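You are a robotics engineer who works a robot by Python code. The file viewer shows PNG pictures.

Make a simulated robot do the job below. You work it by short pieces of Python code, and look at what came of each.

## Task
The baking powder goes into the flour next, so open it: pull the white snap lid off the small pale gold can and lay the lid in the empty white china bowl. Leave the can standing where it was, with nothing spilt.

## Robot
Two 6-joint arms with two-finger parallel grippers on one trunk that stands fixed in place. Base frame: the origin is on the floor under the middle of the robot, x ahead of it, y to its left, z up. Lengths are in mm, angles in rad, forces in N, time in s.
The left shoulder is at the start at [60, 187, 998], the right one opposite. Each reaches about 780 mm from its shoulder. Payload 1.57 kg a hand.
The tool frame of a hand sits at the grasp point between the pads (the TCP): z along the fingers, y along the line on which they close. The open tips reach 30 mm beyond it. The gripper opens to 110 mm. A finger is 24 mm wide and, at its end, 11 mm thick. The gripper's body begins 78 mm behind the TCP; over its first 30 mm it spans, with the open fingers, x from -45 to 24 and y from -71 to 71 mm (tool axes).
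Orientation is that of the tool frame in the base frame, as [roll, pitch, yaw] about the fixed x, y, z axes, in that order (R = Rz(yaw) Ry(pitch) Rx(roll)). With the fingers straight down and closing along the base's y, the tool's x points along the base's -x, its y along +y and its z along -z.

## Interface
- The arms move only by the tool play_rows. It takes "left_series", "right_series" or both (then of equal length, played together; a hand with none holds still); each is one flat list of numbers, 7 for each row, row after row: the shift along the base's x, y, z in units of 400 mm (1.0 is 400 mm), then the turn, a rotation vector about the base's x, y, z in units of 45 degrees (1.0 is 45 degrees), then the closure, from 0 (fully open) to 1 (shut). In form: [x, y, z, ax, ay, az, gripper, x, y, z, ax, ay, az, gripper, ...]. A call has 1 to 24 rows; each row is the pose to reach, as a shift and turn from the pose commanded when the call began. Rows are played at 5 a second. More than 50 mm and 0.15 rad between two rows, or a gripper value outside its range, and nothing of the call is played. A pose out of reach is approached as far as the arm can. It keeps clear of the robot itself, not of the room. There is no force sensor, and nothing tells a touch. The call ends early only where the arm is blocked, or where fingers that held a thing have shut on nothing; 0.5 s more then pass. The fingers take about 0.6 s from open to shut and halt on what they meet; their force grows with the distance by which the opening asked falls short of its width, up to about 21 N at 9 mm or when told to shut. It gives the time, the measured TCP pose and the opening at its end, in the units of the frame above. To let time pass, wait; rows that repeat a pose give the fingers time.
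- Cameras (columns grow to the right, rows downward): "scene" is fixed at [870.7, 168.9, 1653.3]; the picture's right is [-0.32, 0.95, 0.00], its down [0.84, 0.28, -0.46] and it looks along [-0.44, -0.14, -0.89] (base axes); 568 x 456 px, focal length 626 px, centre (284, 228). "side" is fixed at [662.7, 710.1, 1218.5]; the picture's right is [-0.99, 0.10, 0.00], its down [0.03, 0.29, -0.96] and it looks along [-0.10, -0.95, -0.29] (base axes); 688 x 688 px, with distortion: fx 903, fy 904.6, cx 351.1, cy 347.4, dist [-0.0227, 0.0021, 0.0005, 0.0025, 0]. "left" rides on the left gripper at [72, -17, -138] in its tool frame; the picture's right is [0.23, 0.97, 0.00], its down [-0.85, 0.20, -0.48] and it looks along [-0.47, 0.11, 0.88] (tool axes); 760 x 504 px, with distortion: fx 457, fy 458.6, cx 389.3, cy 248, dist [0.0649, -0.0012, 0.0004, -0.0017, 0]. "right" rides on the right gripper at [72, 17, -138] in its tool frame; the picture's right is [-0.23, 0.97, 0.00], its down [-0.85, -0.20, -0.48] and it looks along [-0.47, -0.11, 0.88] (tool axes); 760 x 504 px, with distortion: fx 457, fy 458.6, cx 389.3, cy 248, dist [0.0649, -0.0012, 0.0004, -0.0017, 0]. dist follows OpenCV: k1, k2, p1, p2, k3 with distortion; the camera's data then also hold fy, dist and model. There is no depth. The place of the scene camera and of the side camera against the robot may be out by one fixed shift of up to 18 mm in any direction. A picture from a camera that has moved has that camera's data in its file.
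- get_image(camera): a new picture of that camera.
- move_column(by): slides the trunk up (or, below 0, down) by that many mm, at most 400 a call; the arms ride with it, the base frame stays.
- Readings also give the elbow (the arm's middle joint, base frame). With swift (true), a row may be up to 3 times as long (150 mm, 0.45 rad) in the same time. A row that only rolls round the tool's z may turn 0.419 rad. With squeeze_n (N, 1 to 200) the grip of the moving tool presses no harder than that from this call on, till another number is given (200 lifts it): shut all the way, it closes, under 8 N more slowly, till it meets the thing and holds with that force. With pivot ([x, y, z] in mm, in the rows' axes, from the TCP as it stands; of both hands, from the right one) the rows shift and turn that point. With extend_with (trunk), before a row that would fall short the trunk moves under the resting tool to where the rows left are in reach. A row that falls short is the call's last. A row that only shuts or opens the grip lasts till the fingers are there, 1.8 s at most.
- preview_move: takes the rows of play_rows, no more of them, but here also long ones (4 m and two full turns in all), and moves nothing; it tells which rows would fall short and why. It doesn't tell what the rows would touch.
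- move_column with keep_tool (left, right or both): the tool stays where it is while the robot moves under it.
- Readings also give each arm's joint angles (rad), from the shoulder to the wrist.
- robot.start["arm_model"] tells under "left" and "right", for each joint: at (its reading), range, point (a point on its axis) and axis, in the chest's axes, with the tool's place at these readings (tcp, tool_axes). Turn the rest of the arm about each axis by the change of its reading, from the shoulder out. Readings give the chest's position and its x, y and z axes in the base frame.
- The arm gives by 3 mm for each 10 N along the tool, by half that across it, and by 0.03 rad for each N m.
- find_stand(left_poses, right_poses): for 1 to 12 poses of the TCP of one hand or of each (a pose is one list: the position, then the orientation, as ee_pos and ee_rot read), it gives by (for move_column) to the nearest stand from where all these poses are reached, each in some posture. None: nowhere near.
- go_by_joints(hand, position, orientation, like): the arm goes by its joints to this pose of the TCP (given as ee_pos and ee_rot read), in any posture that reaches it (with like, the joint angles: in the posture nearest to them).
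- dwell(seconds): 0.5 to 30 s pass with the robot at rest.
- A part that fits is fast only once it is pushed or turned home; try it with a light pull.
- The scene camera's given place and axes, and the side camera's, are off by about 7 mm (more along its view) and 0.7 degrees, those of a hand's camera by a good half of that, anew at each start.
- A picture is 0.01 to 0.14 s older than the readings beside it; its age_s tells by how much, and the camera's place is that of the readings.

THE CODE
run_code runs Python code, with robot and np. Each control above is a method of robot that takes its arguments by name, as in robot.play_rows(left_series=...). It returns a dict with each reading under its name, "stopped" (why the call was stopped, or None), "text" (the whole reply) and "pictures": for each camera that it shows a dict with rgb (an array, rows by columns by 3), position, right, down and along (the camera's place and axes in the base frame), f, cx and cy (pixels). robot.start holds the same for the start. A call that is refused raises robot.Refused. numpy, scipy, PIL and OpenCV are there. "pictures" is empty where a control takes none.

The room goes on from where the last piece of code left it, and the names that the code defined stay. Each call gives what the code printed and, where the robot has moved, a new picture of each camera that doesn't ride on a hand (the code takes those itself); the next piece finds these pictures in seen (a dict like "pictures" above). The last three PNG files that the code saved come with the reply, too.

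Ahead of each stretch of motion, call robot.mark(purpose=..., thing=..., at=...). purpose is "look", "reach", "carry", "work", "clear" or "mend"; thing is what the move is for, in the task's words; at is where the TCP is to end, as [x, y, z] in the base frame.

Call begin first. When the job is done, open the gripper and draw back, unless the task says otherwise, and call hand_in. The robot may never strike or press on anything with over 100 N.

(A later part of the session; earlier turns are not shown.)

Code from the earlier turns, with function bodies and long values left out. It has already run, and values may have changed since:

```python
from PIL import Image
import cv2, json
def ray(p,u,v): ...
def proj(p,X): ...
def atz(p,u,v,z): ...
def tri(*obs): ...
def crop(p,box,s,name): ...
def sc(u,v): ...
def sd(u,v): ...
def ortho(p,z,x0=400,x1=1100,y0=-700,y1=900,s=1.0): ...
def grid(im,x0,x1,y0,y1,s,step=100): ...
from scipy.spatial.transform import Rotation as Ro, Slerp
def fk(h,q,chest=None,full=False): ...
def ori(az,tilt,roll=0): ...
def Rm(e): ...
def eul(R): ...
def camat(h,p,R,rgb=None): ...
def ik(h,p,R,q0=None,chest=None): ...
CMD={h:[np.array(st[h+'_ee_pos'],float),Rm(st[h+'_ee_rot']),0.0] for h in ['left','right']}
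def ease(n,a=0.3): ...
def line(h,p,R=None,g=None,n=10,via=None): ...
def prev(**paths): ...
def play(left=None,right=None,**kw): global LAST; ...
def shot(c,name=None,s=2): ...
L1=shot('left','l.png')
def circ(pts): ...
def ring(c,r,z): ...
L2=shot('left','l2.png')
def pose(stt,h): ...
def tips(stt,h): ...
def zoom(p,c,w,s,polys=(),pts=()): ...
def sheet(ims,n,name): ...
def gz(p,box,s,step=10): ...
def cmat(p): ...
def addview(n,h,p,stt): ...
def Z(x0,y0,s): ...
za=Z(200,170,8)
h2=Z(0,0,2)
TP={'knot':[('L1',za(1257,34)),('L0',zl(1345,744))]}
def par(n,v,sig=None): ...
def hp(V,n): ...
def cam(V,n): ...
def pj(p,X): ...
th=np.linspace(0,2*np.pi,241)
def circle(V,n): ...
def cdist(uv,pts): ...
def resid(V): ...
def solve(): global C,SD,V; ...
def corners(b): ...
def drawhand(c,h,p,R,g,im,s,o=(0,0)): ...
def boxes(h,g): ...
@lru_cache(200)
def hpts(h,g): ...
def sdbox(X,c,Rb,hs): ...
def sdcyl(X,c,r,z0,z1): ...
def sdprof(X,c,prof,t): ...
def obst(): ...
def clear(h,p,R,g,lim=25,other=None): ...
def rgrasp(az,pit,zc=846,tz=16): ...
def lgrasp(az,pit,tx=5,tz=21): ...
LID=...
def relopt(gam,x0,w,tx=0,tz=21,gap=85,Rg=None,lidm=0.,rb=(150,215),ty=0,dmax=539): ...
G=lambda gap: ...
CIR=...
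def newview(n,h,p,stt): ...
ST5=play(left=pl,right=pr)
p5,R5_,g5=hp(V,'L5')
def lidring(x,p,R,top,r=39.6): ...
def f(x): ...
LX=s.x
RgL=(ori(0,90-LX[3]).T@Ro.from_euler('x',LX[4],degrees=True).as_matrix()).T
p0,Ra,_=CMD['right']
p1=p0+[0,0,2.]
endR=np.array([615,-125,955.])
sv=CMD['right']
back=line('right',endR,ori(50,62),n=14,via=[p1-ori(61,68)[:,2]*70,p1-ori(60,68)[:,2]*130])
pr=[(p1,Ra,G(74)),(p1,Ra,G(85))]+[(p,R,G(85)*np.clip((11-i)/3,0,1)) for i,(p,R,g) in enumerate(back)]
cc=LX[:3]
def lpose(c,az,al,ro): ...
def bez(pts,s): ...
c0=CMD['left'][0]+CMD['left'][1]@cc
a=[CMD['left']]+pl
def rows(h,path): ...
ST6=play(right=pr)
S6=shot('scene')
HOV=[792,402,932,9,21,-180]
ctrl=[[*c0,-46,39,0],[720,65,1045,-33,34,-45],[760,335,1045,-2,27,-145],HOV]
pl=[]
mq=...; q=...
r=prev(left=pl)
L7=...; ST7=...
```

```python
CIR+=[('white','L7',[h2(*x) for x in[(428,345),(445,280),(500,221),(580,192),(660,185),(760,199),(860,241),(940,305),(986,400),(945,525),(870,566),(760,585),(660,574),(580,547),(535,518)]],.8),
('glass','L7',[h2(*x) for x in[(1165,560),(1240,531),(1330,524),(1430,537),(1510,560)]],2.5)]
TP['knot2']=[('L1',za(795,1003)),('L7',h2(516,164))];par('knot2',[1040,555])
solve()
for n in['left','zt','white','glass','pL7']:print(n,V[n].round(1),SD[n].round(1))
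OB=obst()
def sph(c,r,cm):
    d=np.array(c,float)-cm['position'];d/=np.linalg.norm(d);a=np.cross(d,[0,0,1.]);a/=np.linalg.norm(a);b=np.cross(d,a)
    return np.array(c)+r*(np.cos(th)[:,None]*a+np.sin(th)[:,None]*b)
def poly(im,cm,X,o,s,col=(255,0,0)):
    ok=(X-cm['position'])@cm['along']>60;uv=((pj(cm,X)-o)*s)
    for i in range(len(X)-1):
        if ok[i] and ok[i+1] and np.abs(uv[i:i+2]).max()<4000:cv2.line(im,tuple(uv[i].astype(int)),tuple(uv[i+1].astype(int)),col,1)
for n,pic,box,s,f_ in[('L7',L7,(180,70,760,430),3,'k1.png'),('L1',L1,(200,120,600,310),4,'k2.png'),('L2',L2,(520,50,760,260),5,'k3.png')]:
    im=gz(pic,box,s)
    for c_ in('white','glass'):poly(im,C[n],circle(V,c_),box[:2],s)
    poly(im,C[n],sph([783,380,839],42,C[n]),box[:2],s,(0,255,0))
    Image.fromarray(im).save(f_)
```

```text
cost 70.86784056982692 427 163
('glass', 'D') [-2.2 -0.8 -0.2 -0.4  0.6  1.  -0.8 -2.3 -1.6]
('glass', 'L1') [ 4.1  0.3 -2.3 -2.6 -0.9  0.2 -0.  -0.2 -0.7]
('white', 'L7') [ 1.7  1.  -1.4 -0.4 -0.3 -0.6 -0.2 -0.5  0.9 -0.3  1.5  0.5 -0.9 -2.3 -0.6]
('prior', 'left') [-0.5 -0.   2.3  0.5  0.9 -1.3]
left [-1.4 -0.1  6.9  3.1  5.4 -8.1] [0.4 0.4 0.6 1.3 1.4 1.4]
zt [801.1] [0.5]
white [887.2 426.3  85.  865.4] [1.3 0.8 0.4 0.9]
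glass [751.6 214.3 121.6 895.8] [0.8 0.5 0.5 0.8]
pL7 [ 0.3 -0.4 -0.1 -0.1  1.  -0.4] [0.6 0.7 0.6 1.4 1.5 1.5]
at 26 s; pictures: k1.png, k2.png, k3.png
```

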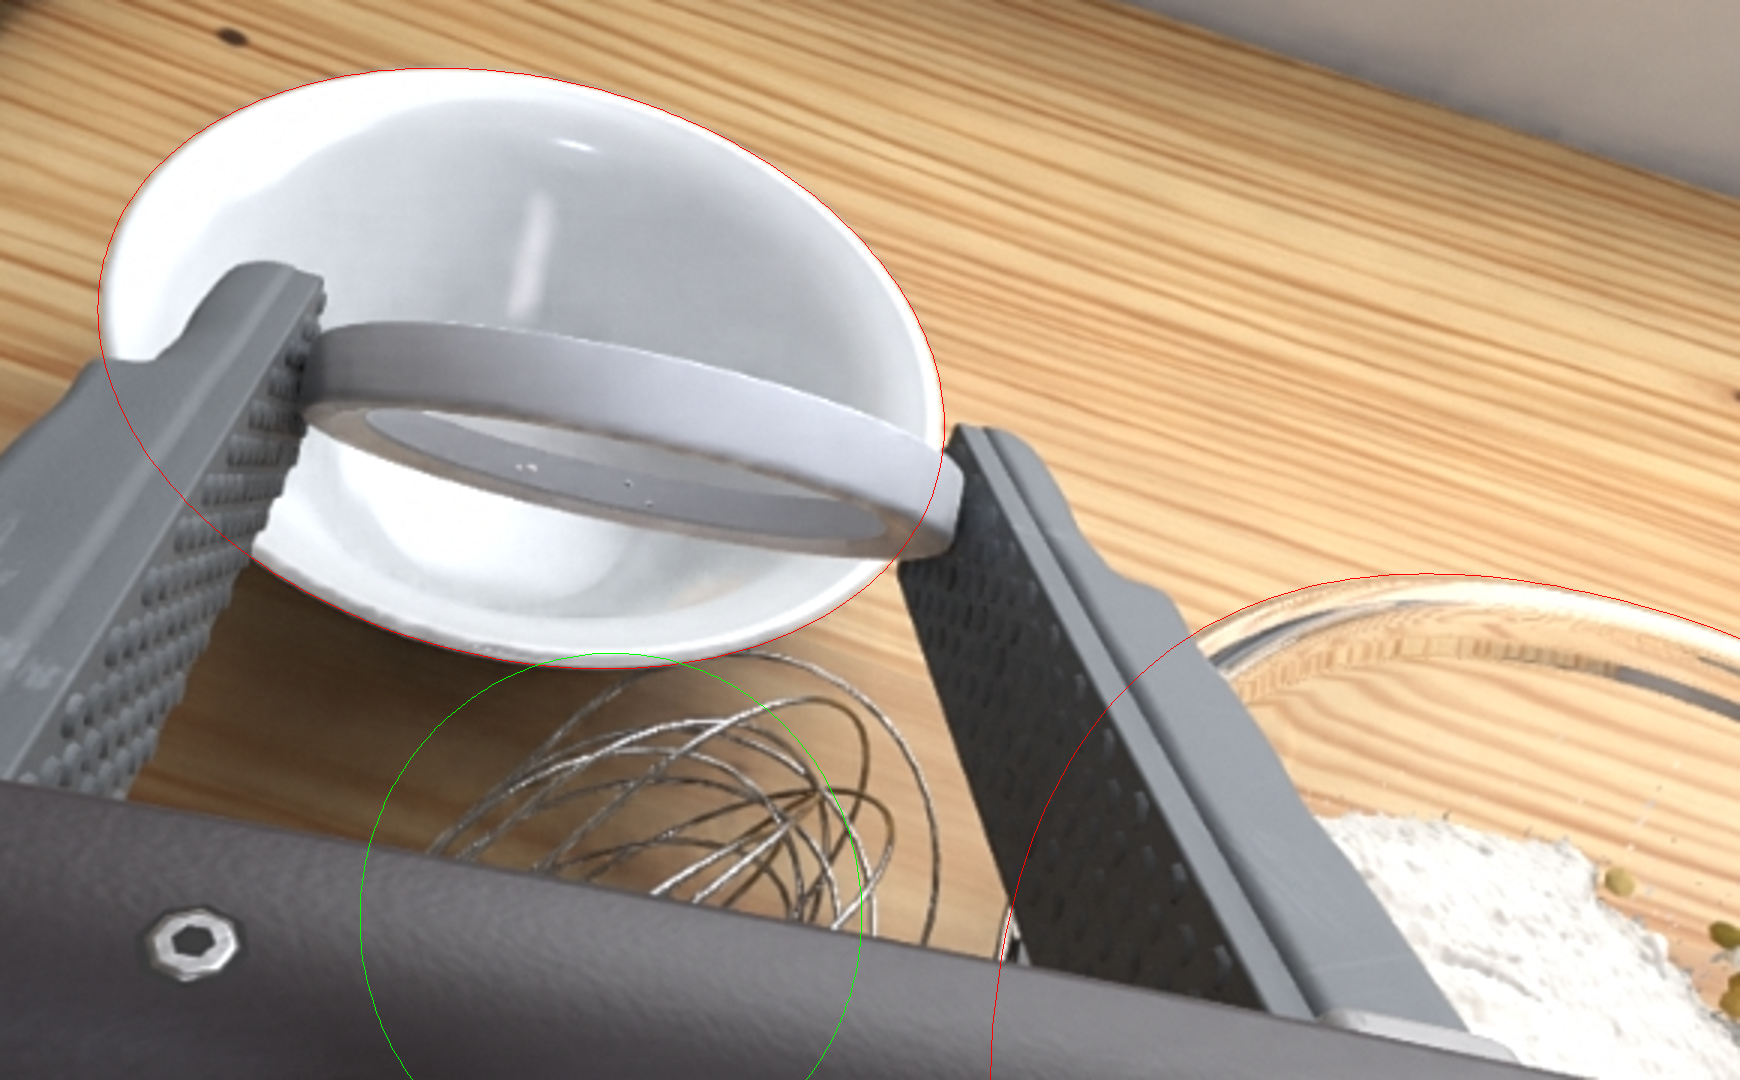

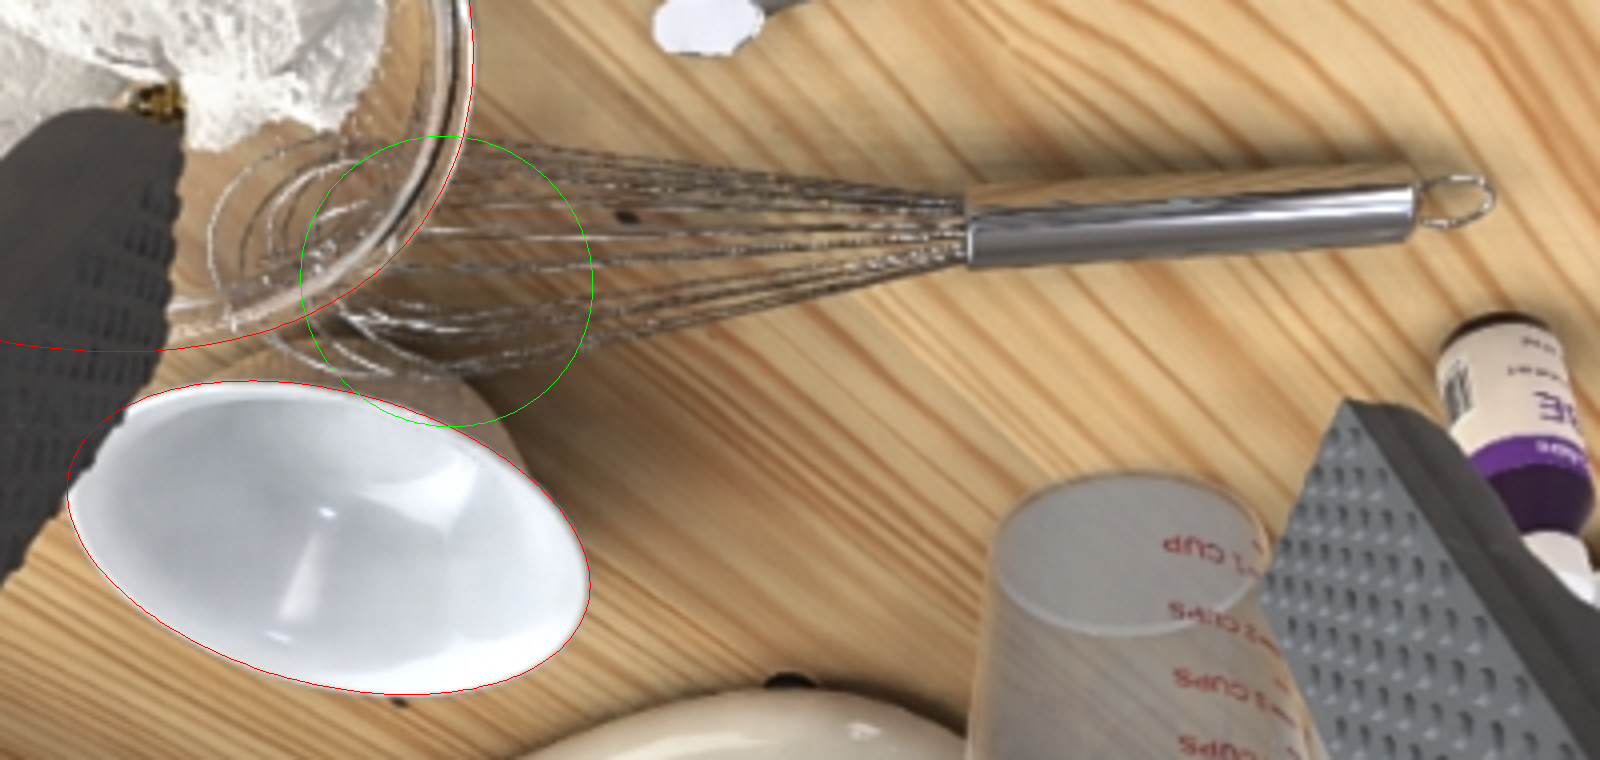

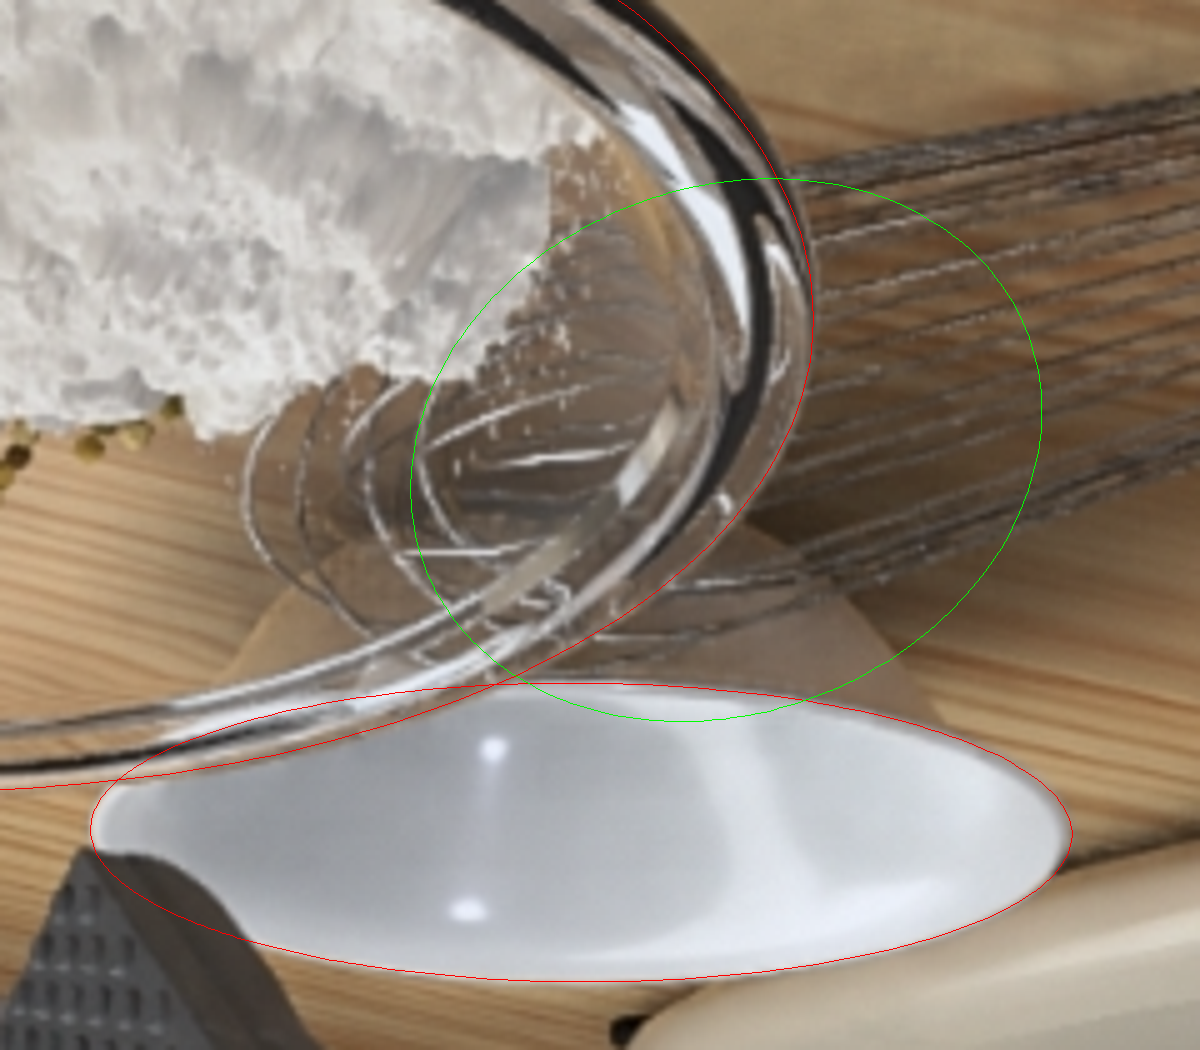

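```python
W=V['white']
sil=[('L2',Z(520,50,5)(*x)) for x in[(235,668),(275,600),(320,560),(750,525),(820,575),(880,635),(925,700)]]+[('L1',za(*x)) for x in[(1050,530),(1000,425),(940,360),(700,272),(480,325)]]
for z in range(805,866,5):print(z,round(min(np.linalg.norm(atz(C[v],*uv,z)[:2]-W[:2]) for v,uv in sil),1),end='; ')
print()
def whisk(X):
    a=np.array([787,366,835.]);b=np.array([655,470,820.]);s=np.clip((X-a)@(b-a)/((b-a)@(b-a)),0,1)
    return np.linalg.norm(X-a-s[:,None]*(b-a),axis=1)-(38-26*s)
OB['whisk']=whisk
im=gz(L1,(200,120,600,310),4)
for s_ in(0,.25,.5,.75,1):poly(im,C['L1'],sph(np.array([787,366,835.])*(1-s_)+s_*np.array([655,470,820.]),38-26*s_,C['L1']),(200,120),4,(0,255,0))
Image.fromarray(im).save('m1.png')
im=gz(L2,(520,50,760,260),5)
for s_ in(0,.25,.5):poly(im,C['L2'],sph(np.array([787,366,835.])*(1-s_)+s_*np.array([655,470,820.]),38-26*s_,C['L2']),(520,50),5,(0,255,0))
Image.fromarray(im).save('m2.png')
p7,R7_,g7=hp(V,'L7');print(p7-CMD['left'][0],fk('left',ST7['left_joint angles'],ST7['chest position'])[0]-p7)
```

```text
805 40.3; 810 46.0; 815 49.4; 820 53.1; 825 56.0; 830 59.5; 835 62.3; 840 64.3; 845 66.9; 850 71.4; 855 77.3; 860 82.7; 865 87.6; 
[ 0.214 -1.623 -0.471] [-0.855  0.918  2.251]
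at 26 s; pictures: m1.png, m2.png
```

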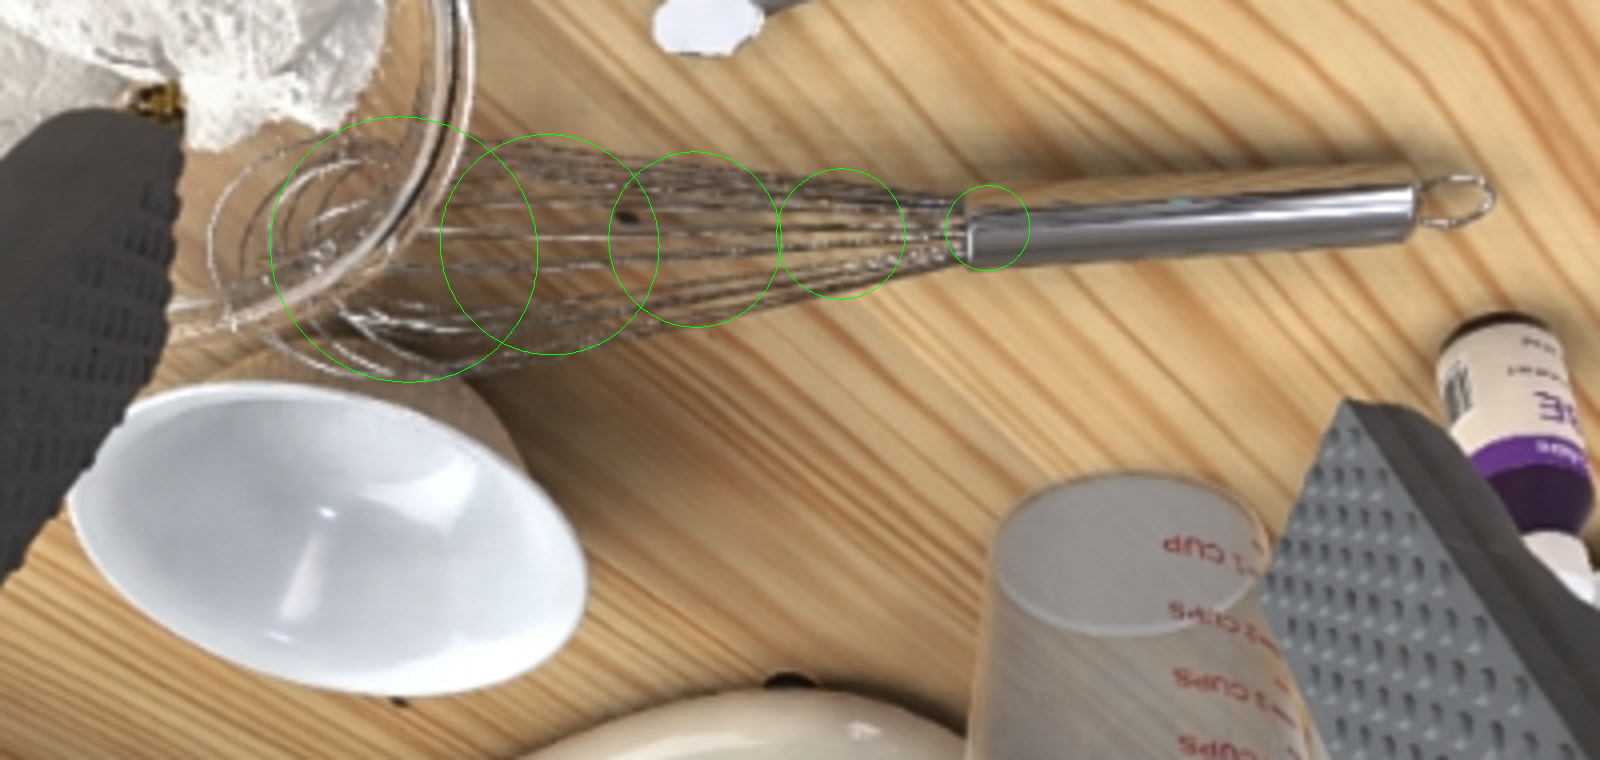

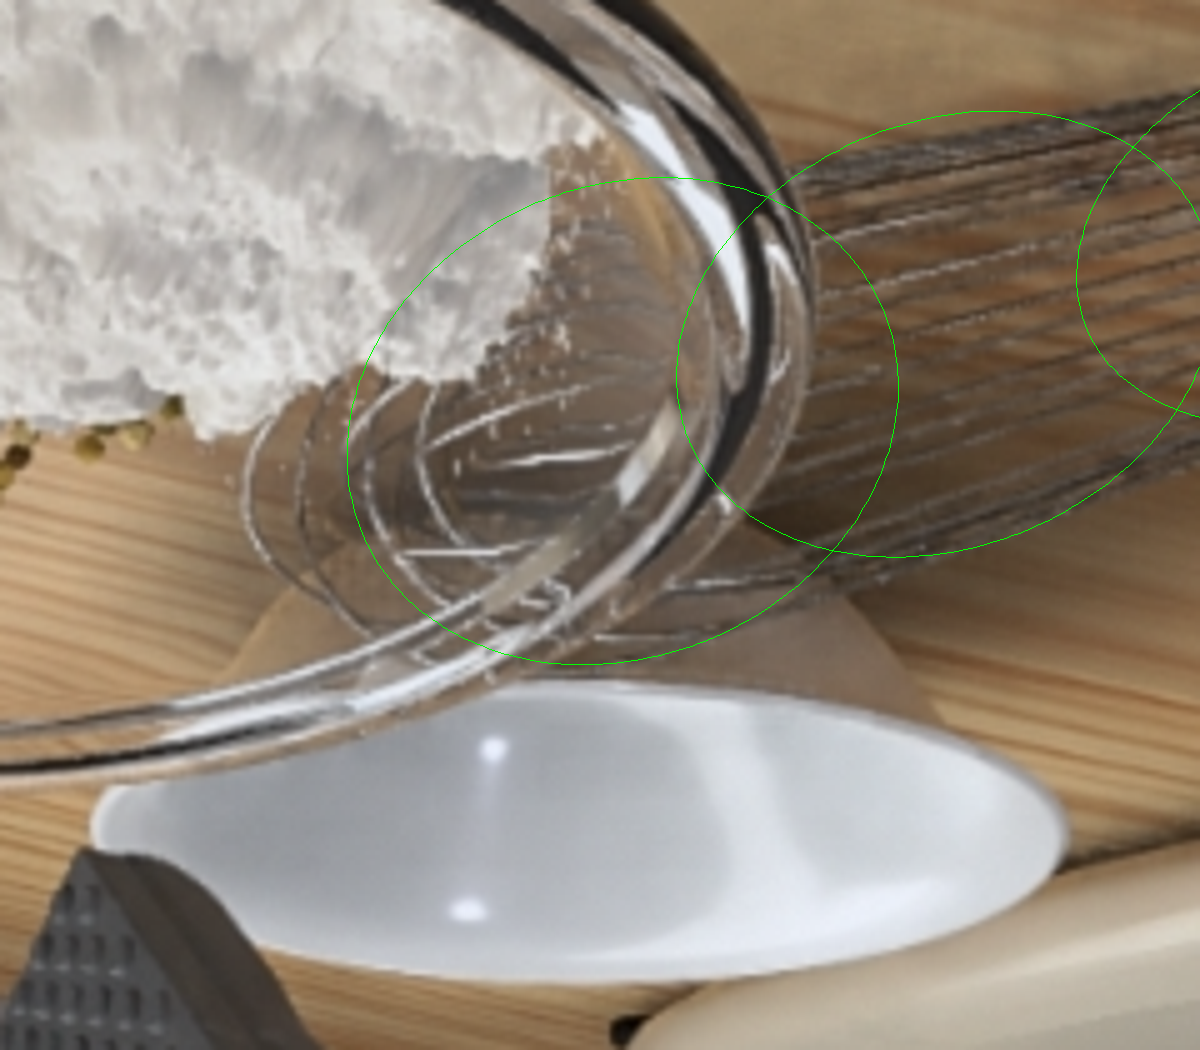

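```python
import time
def whisk(X):
    a=np.array([796,357,835.]);b=np.array([655,470,820.]);s=np.clip((X-a)@(b-a)/((b-a)@(b-a)),0,1)
    return np.linalg.norm(X-a-s[:,None]*(b-a),axis=1)-(37-26*s)
OB['whisk']=whisk
PROF=[(0,807),(30,809),(46,817),(57,831),(65,845),(71,855),(77,862),(83,865.4)]
OB['white']=lambda X:sdprof(X,W,PROF,2.2)
rr,zz=np.meshgrid(np.arange(0,200,.1),np.arange(790,960,.1),indexing='ij')
SDF=np.minimum(sdprof(np.c_[rr.ravel(),0*rr.ravel(),zz.ravel()],np.zeros(2),PROF,2.2).reshape(rr.shape),zz-801)
GR,GZ=np.gradient(SDF,.1)
a2=np.linspace(0,2*np.pi,48,endpoint=False)
LP=np.vstack([np.c_[39.6*np.cos(a2),39.6*np.sin(a2),np.full(48,2.)],np.c_[39.6*np.cos(a2),39.6*np.sin(a2),np.full(48,-5.7)][::2]])
def sim(cs,Rs,mu,T=.7,dt=4e-4,om=250,v0=None):
    x=np.array(cs,float);Rw=Ro.from_matrix(Rs);x=x+Rw.apply([0,0,1.85]);N=len(x);v=np.zeros((N,3)) if v0 is None else np.array(v0,float);L=np.zeros((N,3));mu=np.array(mu);Ii=1/np.array([520,520,1030.]);vm=np.zeros(N)
    for k in range(int(T/dt)):
        M=Rw.as_matrix();w=np.einsum('nij,j,nkj,nk->ni',M,Ii,M,L);r=LP@M.transpose(0,2,1);X=r+x[:,None]
        dx=X[...,0]-W[0];dy=X[...,1]-W[1];ra=np.hypot(dx,dy)+1e-9
        i=np.clip((ra*10+.5).astype(int),0,1999);j=np.clip(((X[...,2]-790)*10+.5).astype(int),0,1699)
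        d=-SDF[i,j];n_,m_=np.nonzero(d>0);F=np.zeros((N,3));Tq=np.zeros((N,3))
        if len(n_):
            dd=d[n_,m_];wt=dd/np.bincount(n_,dd,N)[n_];ii=i[n_,m_];jj=j[n_,m_];g=GR[ii,jj]/ra[n_,m_]
            n=np.c_[g*dx[n_,m_],g*dy[n_,m_],GZ[ii,jj]];n/=np.linalg.norm(n,axis=1)[:,None]+1e-9;rc=r[n_,m_]
            vp=v[n_]+np.cross(w[n_],rc);vn=(vp*n).sum(1);fn=np.maximum(0,wt*(om*om*dd-1.6*om*vn));vt=vp-vn[:,None]*n;sp=np.linalg.norm(vt,axis=1)+1e-9
            ft=np.minimum(mu[n_]*fn,wt*sp/dt/4);f=fn[:,None]*n-(ft/sp)[:,None]*vt
            np.add.at(F,n_,f);np.add.at(Tq,n_,np.cross(rc,f))
        F[:,2]-=9810;v+=F*dt;L+=Tq*dt;x+=v*dt;Rw=Ro.from_rotvec(w*dt)*Rw;vm=np.maximum(vm,np.linalg.norm(v,axis=1))
    return np.hypot(x[:,0]-W[0],x[:,1]-W[1]),x[:,2],vm
SH=np.array([61.3,187.4,995.5])
cands=[relopt(0,[818,422,900,13,15,180],w,tx=LX[0],ty=LX[1],tz=LX[2],Rg=RgL,dmax=540) for w in(.2,.7,1.5,3,8)]
mus=[.15,.3,.5,.8,1.1]
cs=[];Rs=[];mm=[]
for p,R in cands:
    for e in(0,-4):
        for m in mus:cs.append(p+R@cc+np.array([.96,.28,0])*e);Rs.append(R@RgL.T);mm.append(m)
t=time.time();r_,z_,vm=sim(cs,Rs,mm);print(time.time()-t)
print(np.c_[r_.reshape(-1,5),z_.reshape(-1,5),vm.reshape(-1,5)].round())
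```

```text
0 0.2 [820.6 423.  883.4  15.4  10.8 181.6] r 66.7 normal [-0.69 -0.16 -0.71] [ 0.  -0.   0.  -0.   5.1  0. ] (array([0.317, 1.603, 0.   , 0.199, 2.309, 0.064, 0.794]), np.float64(4.1783848682210767e-13))
0 0.7 [821.  421.4 883.5  14.4  10.3 181.3] r 66.4 normal [-0.68 -0.15 -0.72] [-0.   0.   0.  -0.   6.4  0. ] (array([0.322, 1.606, 0.   , 0.201, 2.247, 0.089, 0.857]), np.float64(2.276009622744332e-12))
0 1.5 [821.3 420.  883.7  13.5   9.  180.8] r 66.2 normal [-0.67 -0.14 -0.73] [ 0.   0.   0.4 -0.   7.6  0. ] (array([0.327, 1.613, 0.   , 0.207, 2.364, 0.128, 0.746]), np.float64(2.1372527838365993e-13))
0 3 [821.4 420.1 883.8  13.6   8.6 180.6] r 66.1 normal [-0.66 -0.14 -0.74] [ 0.   0.   0.7 -0.   7.6  0. ] (array([ 0.295,  1.694,  0.   ,  0.035,  0.12 , -0.002,  3.002]), np.float64(12.140914068176476))
0 8 [824.6 418.  902.7  13.4   6.9 180.6] r 63.2 normal [-0.64 -0.14 -0.76] [-0.  -0.2 19.4 19.1 25.8 15.2] (array([0.323, 1.599, 0.   , 0.199, 2.447, 0.138, 0.67 ]), np.float64(2.3284419495479764e-13))
0.7326929569244385
[[  5.   6.  29.  66.  71. 818. 818. 830. 866. 867. 791. 725. 421. 371. 369.]
 [  5.   5.  27.  70.  79. 818. 818. 829. 862. 840. 878. 610. 481. 363. 487.]
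 [  5.   7.  28.  44.  63. 818. 819. 830. 842. 865. 813. 731. 446. 414. 404.]
 [  5.   6.  28.  69.  76. 818. 818. 830. 862. 840. 891. 698. 492. 349. 380.]
 [  5.   7.  27.  44.  63. 818. 818. 830. 842. 865. 780. 699. 449. 447. 447.]
 [  5.   6.  26.  70.  76. 818. 818. 829. 862. 840. 862. 675. 452. 377. 490.]
 [  5.   7.  27.  43.  63. 818. 818. 829. 842. 865. 776. 711. 453. 447. 447.]
 [  5.   6.  27.  70.  80. 818. 818. 829. 862. 840. 869. 672. 441. 377. 494.]
 [  5.   8.  25.  43.  58. 818. 819. 828. 841. 861. 804. 804. 804. 804. 804.]
 [  5.   6.  26.  44.  64. 818. 818. 829. 842. 866. 892. 780. 765. 765. 765.]]
at 26 s; pictures: none, as the robot has not moved
```

```python
LP=np.vstack([np.c_[39.6*np.cos(a2),39.6*np.sin(a2),np.full(48,2.)],np.c_[39.6*np.cos(a2+.065),39.6*np.sin(a2+.065),np.full(48,2.)],np.c_[39.6*np.cos(a2+.033),39.6*np.sin(a2+.033),np.full(48,2.)],np.c_[39.6*np.cos(a2+.098),39.6*np.sin(a2+.098),np.full(48,2.)],np.c_[39.6*np.cos(a2),39.6*np.sin(a2),np.full(48,-5.7)]])
from scipy.optimize import brentq
def far(y,z,az,al,ro,d=540):
    f=lambda x:(lambda p,R:np.linalg.norm(p-243*R[:,2]-SH)-d)(*lpose([x,y,z],az,al,ro))
    return [brentq(f,750,900),y,z,az,al,ro]
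mus=[.3,.5,.6,.7,.8,.9,1.0]
opts=[far(y,z,az,al,-180) for y,z,az in[(419,885,12.5),(416,890,11)] for al in(8,11,14,17)]
cs=[];Rs=[];mm=[]
for x in opts:
    p,R=lpose(x[:3],*x[3:])
    for m in mus:cs.append(np.array(x[:3])-[1,.3,0]);Rs.append(R@RgL.T);mm.append(m)
r_,z_,vm=sim(cs,Rs,mm)
for x,a,b in zip(opts,r_.reshape(-1,7),z_.reshape(-1,7)):
    p,R=lpose(x[:3],*x[3:]);print(np.round(x,1),round(np.hypot(x[0]-W[0],x[1]-W[1]),1),a.round(),b.round(),clear('left',p,R,85,12),round(OB['white']((LID@RgL+cc)@R.T+p).min(),1))
    pa=[(*lpose(u[:3],*u[3:]),1.) for u in[bez([HOV,[x[0]-8,x[1]-1,x[2]+25,x[3]-1,x[4]+4,-180],x],s_) for s_ in ease(12)]]
    prev(left=pa)
```

```text
[ 821.4  419.   885.    12.5    8.  -180. ] 66.2 [ 6. 27. 36. 43. 45. 63. 65.] [818. 829. 835. 841. 844. 865. 866.] {'glass': (4.3, 'fing+1'), 'white': (3.2, 'tip-1'), 'whisk': (4.3, 'fing+1')} 9.1
every row is in reach
[ 820.9  419.   885.    12.5   11.  -180. ] 66.7 [ 6. 27. 36. 43. 45. 67. 69.] [818. 829. 835. 841. 844. 867. 868.] {'glass': (4.3, 'fing+1'), 'white': (2.8, 'tip-1'), 'whisk': (5.7, 'fing+1')} 8.1
every row is in reach
[ 819.3  419.   885.    12.5   14.  -180. ] 68.3 [  5.  28.  36.  42. 129. 116. 110.] [818. 830. 835. 840. 807. 807. 807.] {'glass': (4.7, 'fing+1'), 'white': (2.4, 'tip-1'), 'whisk': (6.7, 'fing+1')} 6.3
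every row is in reach
[ 816.5  419.   885.    12.5   17.  -180. ] 71.1 [  5.  34. 125. 117. 106.  94.  78.] [818. 834. 807. 807. 807. 807. 807.] {'glass': (6.3, 'fing+1'), 'white': (2.1, 'tip-1'), 'whisk': (7.1, 'fing+1')} 3.9
every row is in reach
[ 822.2  416.   890.    11.     8.  -180. ] 65.8 [ 6. 29. 37. 43. 44. 58. 63.] [818. 830. 836. 841. 842. 861. 865.] {'glass': (3.9, 'fing+1'), 'white': (8.4, 'tip-1'), 'whisk': (8.9, 'conn')} 14.9
every row is in reach
[ 821.6  416.   890.    11.    11.  -180. ] 66.4 [ 6. 27. 36. 43. 44. 63. 67.] [818. 829. 835. 841. 842. 865. 867.] {'glass': (4.0, 'fing+1'), 'white': (7.8, 'tip-1'), 'whisk': (10.4, 'fing+1')} 13.7
every row is in reach
[ 819.8  416.   890.    11.    14.  -180. ] 68.2 [  5.  27.  37.  43. 131. 118. 111.] [818. 829. 836. 841. 807. 807. 807.] {'glass': (5.3, 'fing+1'), 'white': (7.5, 'tip-1'), 'whisk': (11.2, 'fing+1')} 11.7
every row is in reach
[ 816.9  416.   890.    11.    17.  -180. ] 71.0 [  5.  28. 134. 115. 110. 103.  78.] [818. 830. 808. 807. 807. 807. 807.] {'glass': (7.4, 'fing+1'), 'white': (7.1, 'tip-1'), 'whisk': (11.6, 'fing+1')} 9.0
every row is in reach
at 26 s; pictures: scene, side
```

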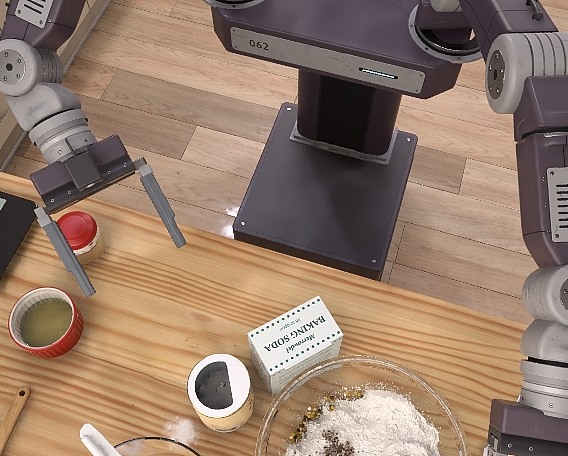

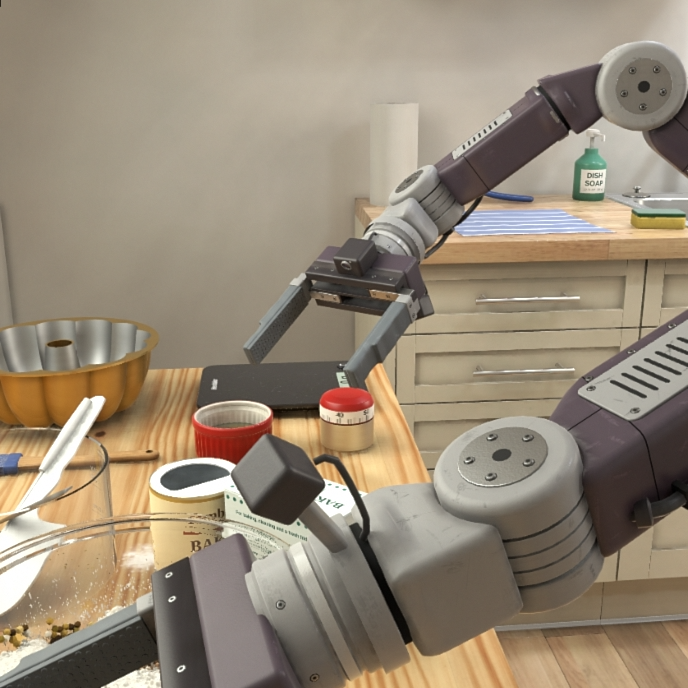

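```python
p,R=CMD['left'][:2];q=ST7['left_joint angles'];_,_,J=fk('left',q,ST7['chest position'],True)
print('d cmd',np.linalg.norm(p-243*R[:,2]-SH),'d joints',np.linalg.norm(J[5]-J[1]))
DROP=52
SH=np.array([61.3,187.4,995.5-DROP])
for w in(.3,1,2):relopt(0,[822,422,900,13,12,180],w,tx=LX[0],ty=LX[1],tz=LX[2],Rg=RgL,dmax=539)
mus=[.15,.3,.5,.7,.8,1.0,1.2]
opts=[far(y,z,az,al,-180,539) for y,z,az in[(420,886,12),(418,886,11)] for al in(6,8,10)]
cs=[];Rs=[];mm=[]
for x in opts:
    p,R=lpose(x[:3],*x[3:])
    for m in mus:cs.append(np.array(x[:3])-[1.5,.4,0]);Rs.append(R@RgL.T);mm.append(m)
r_,z_,vm=sim(cs,Rs,mm)
for x,a,b in zip(opts,r_.reshape(-1,7),z_.reshape(-1,7)):
    p,R=lpose(x[:3],*x[3:]);print(np.round(x,1),round(np.hypot(x[0]-W[0],x[1]-W[1]),1),a.round(),b.round(),clear('left',p,R,85,12),round(OB['white']((LID@RgL+cc)@R.T+p).min(),1))
    xx=np.array(x)+[0,0,DROP,0,0,0]
    pa=[(*lpose(u[:3],*u[3:]),1.) for u in[bez([HOV,xx],s_) for s_ in ease(8)]]
    q=ST7['left_joint angles'];qq=[]
    for p,R,g in pa:q,e=ik('left',p,R,q,[3.2,0.1,995.2]);qq.append(q[3])
    print(np.round(qq,2),q.round(2));prev(left=pa)
p,R,g=CMD['right'];print(clear('right',p-[0,0,DROP],R,110,80))
```

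```text
d cmd 519.1776977808115 d joints 518.7813889498075
0 0.3 [824.2 422.5 883.3  14.8   9.5 181.4] r 63.1 normal [-0.67 -0.15 -0.73] [ 0.  -0.   0.4 -0.   7.7  0. ] (array([ 0.297,  1.647,  0.   ,  0.122,  0.108, -0.028,  3.002]), np.float64(9.358358023234))
0 1 [825.  421.3 883.3  14.    8.5 181.1] r 62.4 normal [-0.66 -0.14 -0.74] [-0.  -0.   0.4 -0.   9.  -0.4] (array([ 0.294,  1.664,  0.   ,  0.102,  0.112, -0.042,  3.002]), np.float64(12.0376797568818))
0 2 [824.9 421.2 883.5  14.    8.6 180.9] r 62.5 normal [-0.66 -0.14 -0.74] [-0.   0.   0.7 -0.   9.   0. ] (array([ 0.294,  1.665,  0.   ,  0.097,  0.115, -0.036,  3.002]), np.float64(12.099518966595635))
[ 825.4  420.   886.    12.     6.  -180. ] 62.1 [ 5.  7. 26. 40. 44. 58. 59.] [818. 819. 829. 839. 842. 861. 862.] {'glass': (5.5, 'fing+1'), 'white': (4.7, 'tip-1'), 'whisk': (-0.0, 'conn')} 12.6
[0.82 0.8  0.77 0.73 0.66 0.57 0.48 0.43] [0.34 1.43 0.   0.43 2.52 0.22 0.6 ]
every row is in reach
[ 824.7  420.   886.    12.     8.  -180. ] 62.8 [ 5.  7. 26. 41. 44. 59. 60.] [818. 819. 829. 839. 842. 862. 863.] {'glass': (5.6, 'fing+1'), 'white': (4.3, 'tip-1'), 'whisk': (4.1, 'conn')} 11.7
[0.82 0.8  0.76 0.71 0.65 0.56 0.48 0.43] [0.34 1.41 0.   0.43 2.36 0.18 0.76]
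every row is in reach
[ 823.6  420.   886.    12.    10.  -180. ] 63.9 [ 5.  7. 26. 42. 44. 61. 62.] [818. 819. 829. 840. 842. 864. 864.] {'glass': (5.8, 'fing+1'), 'white': (3.9, 'tip-1'), 'whisk': (6.6, 'fing+1')} 10.5
[0.81 0.79 0.75 0.7  0.64 0.55 0.48 0.43] [0.34 1.39 0.   0.43 2.11 0.15 1.  ]
every row is in reach
[ 825.4  418.   886.    11.     6.  -180. ] 62.3 [ 5.  7. 26. 40. 44. 58. 59.] [818. 819. 829. 838. 842. 860. 862.] {'glass': (5.3, 'fing+1'), 'white': (5.0, 'tip-1'), 'whisk': (0.0, 'conn')} 13.4
[0.82 0.8  0.77 0.72 0.66 0.57 0.48 0.43] [0.34 1.43 0.   0.43 2.44 0.23 0.67]
every row is in reach
[ 824.8  418.   886.    11.     8.  -180. ] 63.0 [ 5.  7. 26. 42. 44. 59. 60.] [818. 819. 829. 840. 842. 862. 863.] {'glass': (5.4, 'fing+1'), 'white': (4.6, 'tip-1'), 'whisk': (4.2, 'conn')} 12.7
[0.82 0.8  0.76 0.71 0.65 0.56 0.48 0.43] [0.34 1.41 0.   0.43 2.28 0.2  0.83]
every row is in reach
[ 823.6  418.   886.    11.    10.  -180. ] 64.1 [ 5.  7. 27. 43. 44. 62. 63.] [818. 819. 829. 841. 842. 864. 865.] {'glass': (5.6, 'fing+1'), 'white': (4.2, 'tip-1'), 'whisk': (6.4, 'fing+1')} 11.5
[0.81 0.79 0.75 0.7  0.64 0.55 0.48 0.43] [0.34 1.39 0.   0.43 2.04 0.17 1.07]
every row is in reach
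{'table': (77.3, 'tip-1'), 'timer': (30.1, 'cam'), 'ramekin': (42.6, 'tip-1')}
at 26 s; pictures: scene, side
```

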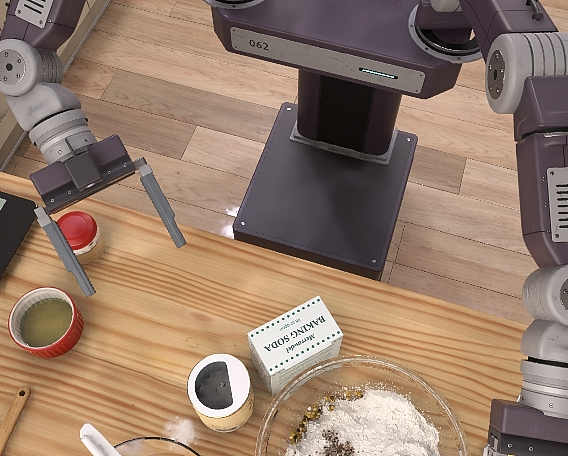

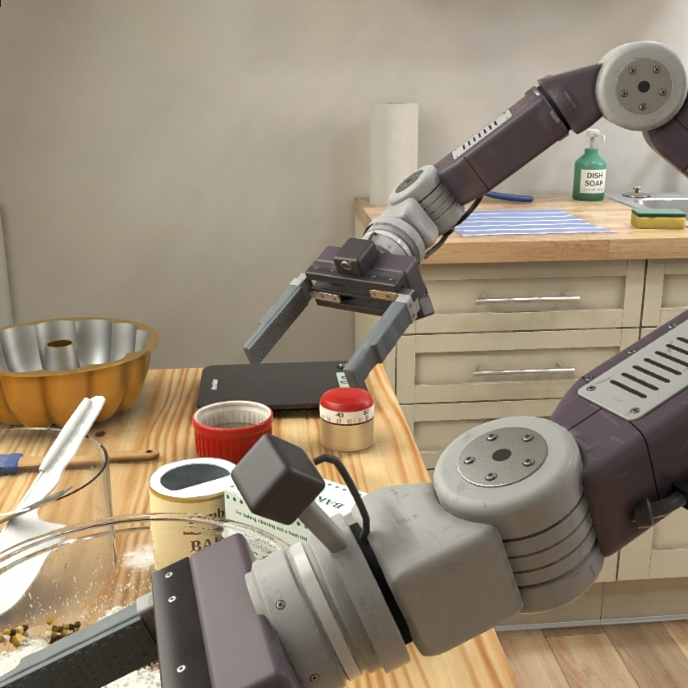

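```python
XF=far(420.5,886,12,8.5,-180,540);xx=np.array(XF)+[0,0,DROP,0,0,0];print(XF)
pa=[(*lpose(u[:3],*u[3:]),1.) for u in[bez([HOV,xx],s_) for s_ in ease(8,.45)]]
r=prev(left=pa)
if 'every row' in r['text']:
    robot.mark(purpose='carry',thing='white snap lid',at=[float(x) for x in pa[-1][0]-[0,0,DROP]])
    ST8=play(left=pa)
    L8=shot('left');newview('L8','left',L8,ST8)
    im=gz(L8,(150,70,760,430),3)
    for c_ in('white','glass'):poly(im,C['L8'],circle(V,c_),(150,70),3)
    p8,R8,g8=hp(V,'L8');poly(im,C['L8'],lidring(LX,p8,R8,1),(150,70),3,(0,255,0))
    Image.fromarray(im).save('n1.png')
    c=p8+R8@cc;print(c,np.hypot(*(c[:2]-W[:2])))
    for d in(48,50,52,54):print(d,clear('left',p8-[0,0,d],R8,85,15))
```

```text
[825.3794952095085, 420.5, 886, 12, 8.5, -180]
every row is in reach
clock: 27.7
left_ee_pos: [805.5, 415.9, 941.7]
left_ee_rot: [3.12, -1.419, 0.228]
left_finger_gap: 79.6
left_joint angles: [0.34, 1.403, 0.0, 0.433, 2.276, 0.173, 0.841]
left_elbow: [328.6, 280.3, 1015.3]
right_ee_pos: [612.3, -124.6, 956.7]
right_ee_rot: [3.141, 1.082, -2.269]
right_finger_gap: 109.9
right_joint angles: [0.244, 0.681, 0.0, 1.55, 1.408, 0.935, -2.065]
right_elbow: [257.9, -236.4, 1196.2]
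left joints allow a turn about the tool's z of: [4.363, -2.269]
trunk travel left (down, up): [-526.0, 464.0]
chest position: [2.8, 0.2, 997.1]
chest axes: [[1.0, 0.0, -0.0024], [0.0, 1.0, -0.0004], [0.0024, 0.0004, 1.0]]
left err [ 0.1 -0.8  1.7] [-0.004  0.003 -0.003]
[825.23  418.788 938.08 ] 62.41993513736953
48 {'glass': (4.6, 'fing+1'), 'white': (8.2, 'tip-1'), 'whisk': (9.2, 'conn')}
50 {'glass': (4.6, 'fing+1'), 'white': (6.3, 'tip-1'), 'whisk': (7.4, 'conn')}
52 {'glass': (4.6, 'fing+1'), 'white': (4.4, 'tip-1'), 'whisk': (5.5, 'conn')}
54 {'glass': (4.7, 'fing+1'), 'white': (2.4, 'tip-1'), 'whisk': (3.6, 'conn')}
at 28 s; pictures: scene, side, n1.png
```

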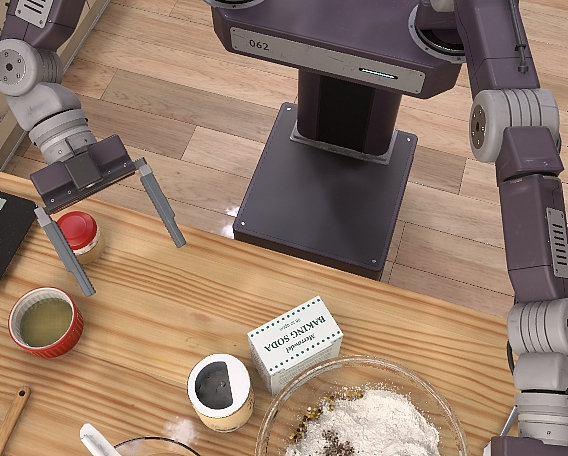

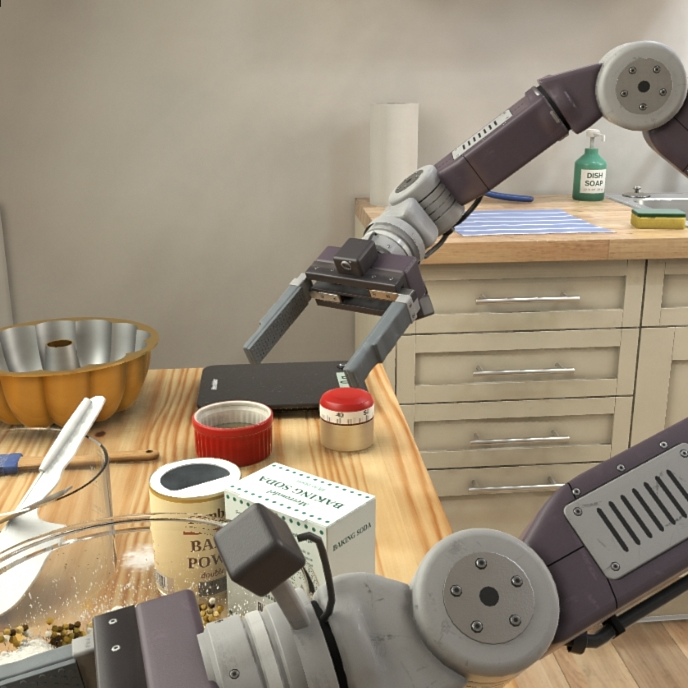

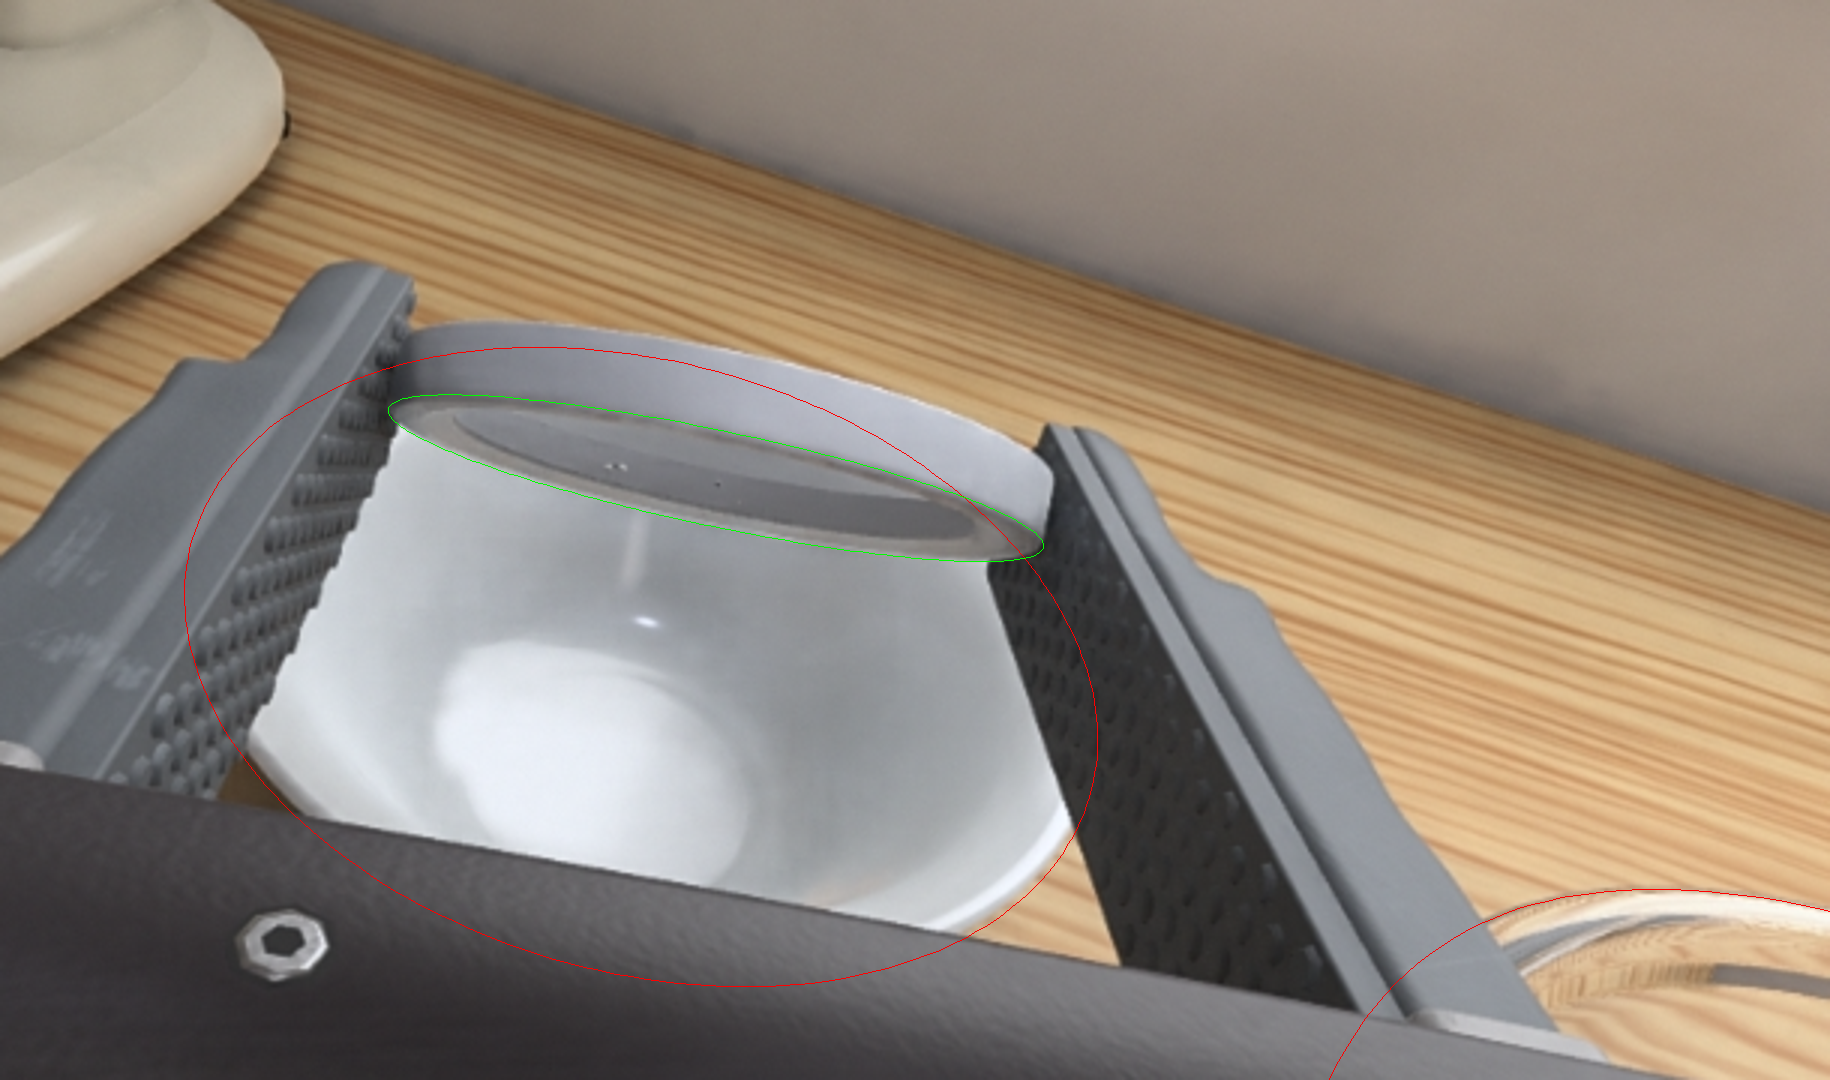

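```python
robot.mark(purpose='carry',thing='white snap lid',at=[float(x) for x in CMD['left'][0]-[0,0,51]])
ST9=robot.move_column(by=-51);print(ST9['text'])
for h in CMD:CMD[h][0]=CMD[h][0]-[0,0,51]
L9=shot('left');newview('L9','left',L9,ST9);S9=shot('scene')
im=gz(L9,(150,70,760,430),3)
for c_ in('white','glass'):poly(im,C['L9'],circle(V,c_),(150,70),3)
p9,R9,g9=hp(V,'L9');Image.fromarray(im).save('o1.png');crop(S9,(408,326,568,456),7,'o2.png')
c=p9+R9@cc;print(c,np.hypot(*(c[:2]-W[:2])),clear('left',p9,R9,85,15),p9-CMD['left'][0])
```

```text
clock: 28.9
left_ee_pos: [804.5, 416.9, 890.6]
left_ee_rot: [3.121, -1.417, 0.229]
left_finger_gap: 79.6
left_joint angles: [0.34, 1.419, 0.0, 0.398, 2.182, 0.161, 0.937]
left_elbow: [331.9, 283.2, 958.4]
right_ee_pos: [612.1, -124.6, 905.6]
right_ee_rot: [-3.14, 1.084, -2.268]
right_finger_gap: 109.9
right_joint angles: [0.243, 0.682, 0.0, 1.546, 1.408, 0.935, -2.063]
right_elbow: [259.8, -239.5, 1147.2]
trunk travel left (down, up): [-475.0, 515.0]
chest position: [2.0, 0.6, 946.8]
chest axes: [[1.0, 0.0, -0.0022], [0.0, 1.0, -0.0003], [0.0022, 0.0003, 1.0]]
[824.422 419.983 887.341] 63.090857645107626 {'glass': (5.8, 'fing+1'), 'white': (5.2, 'tip-1'), 'whisk': (7.0, 'conn')} [-0.953 -0.482  0.447]
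at 29 s; pictures: scene, side, o1.png, o2.png
```

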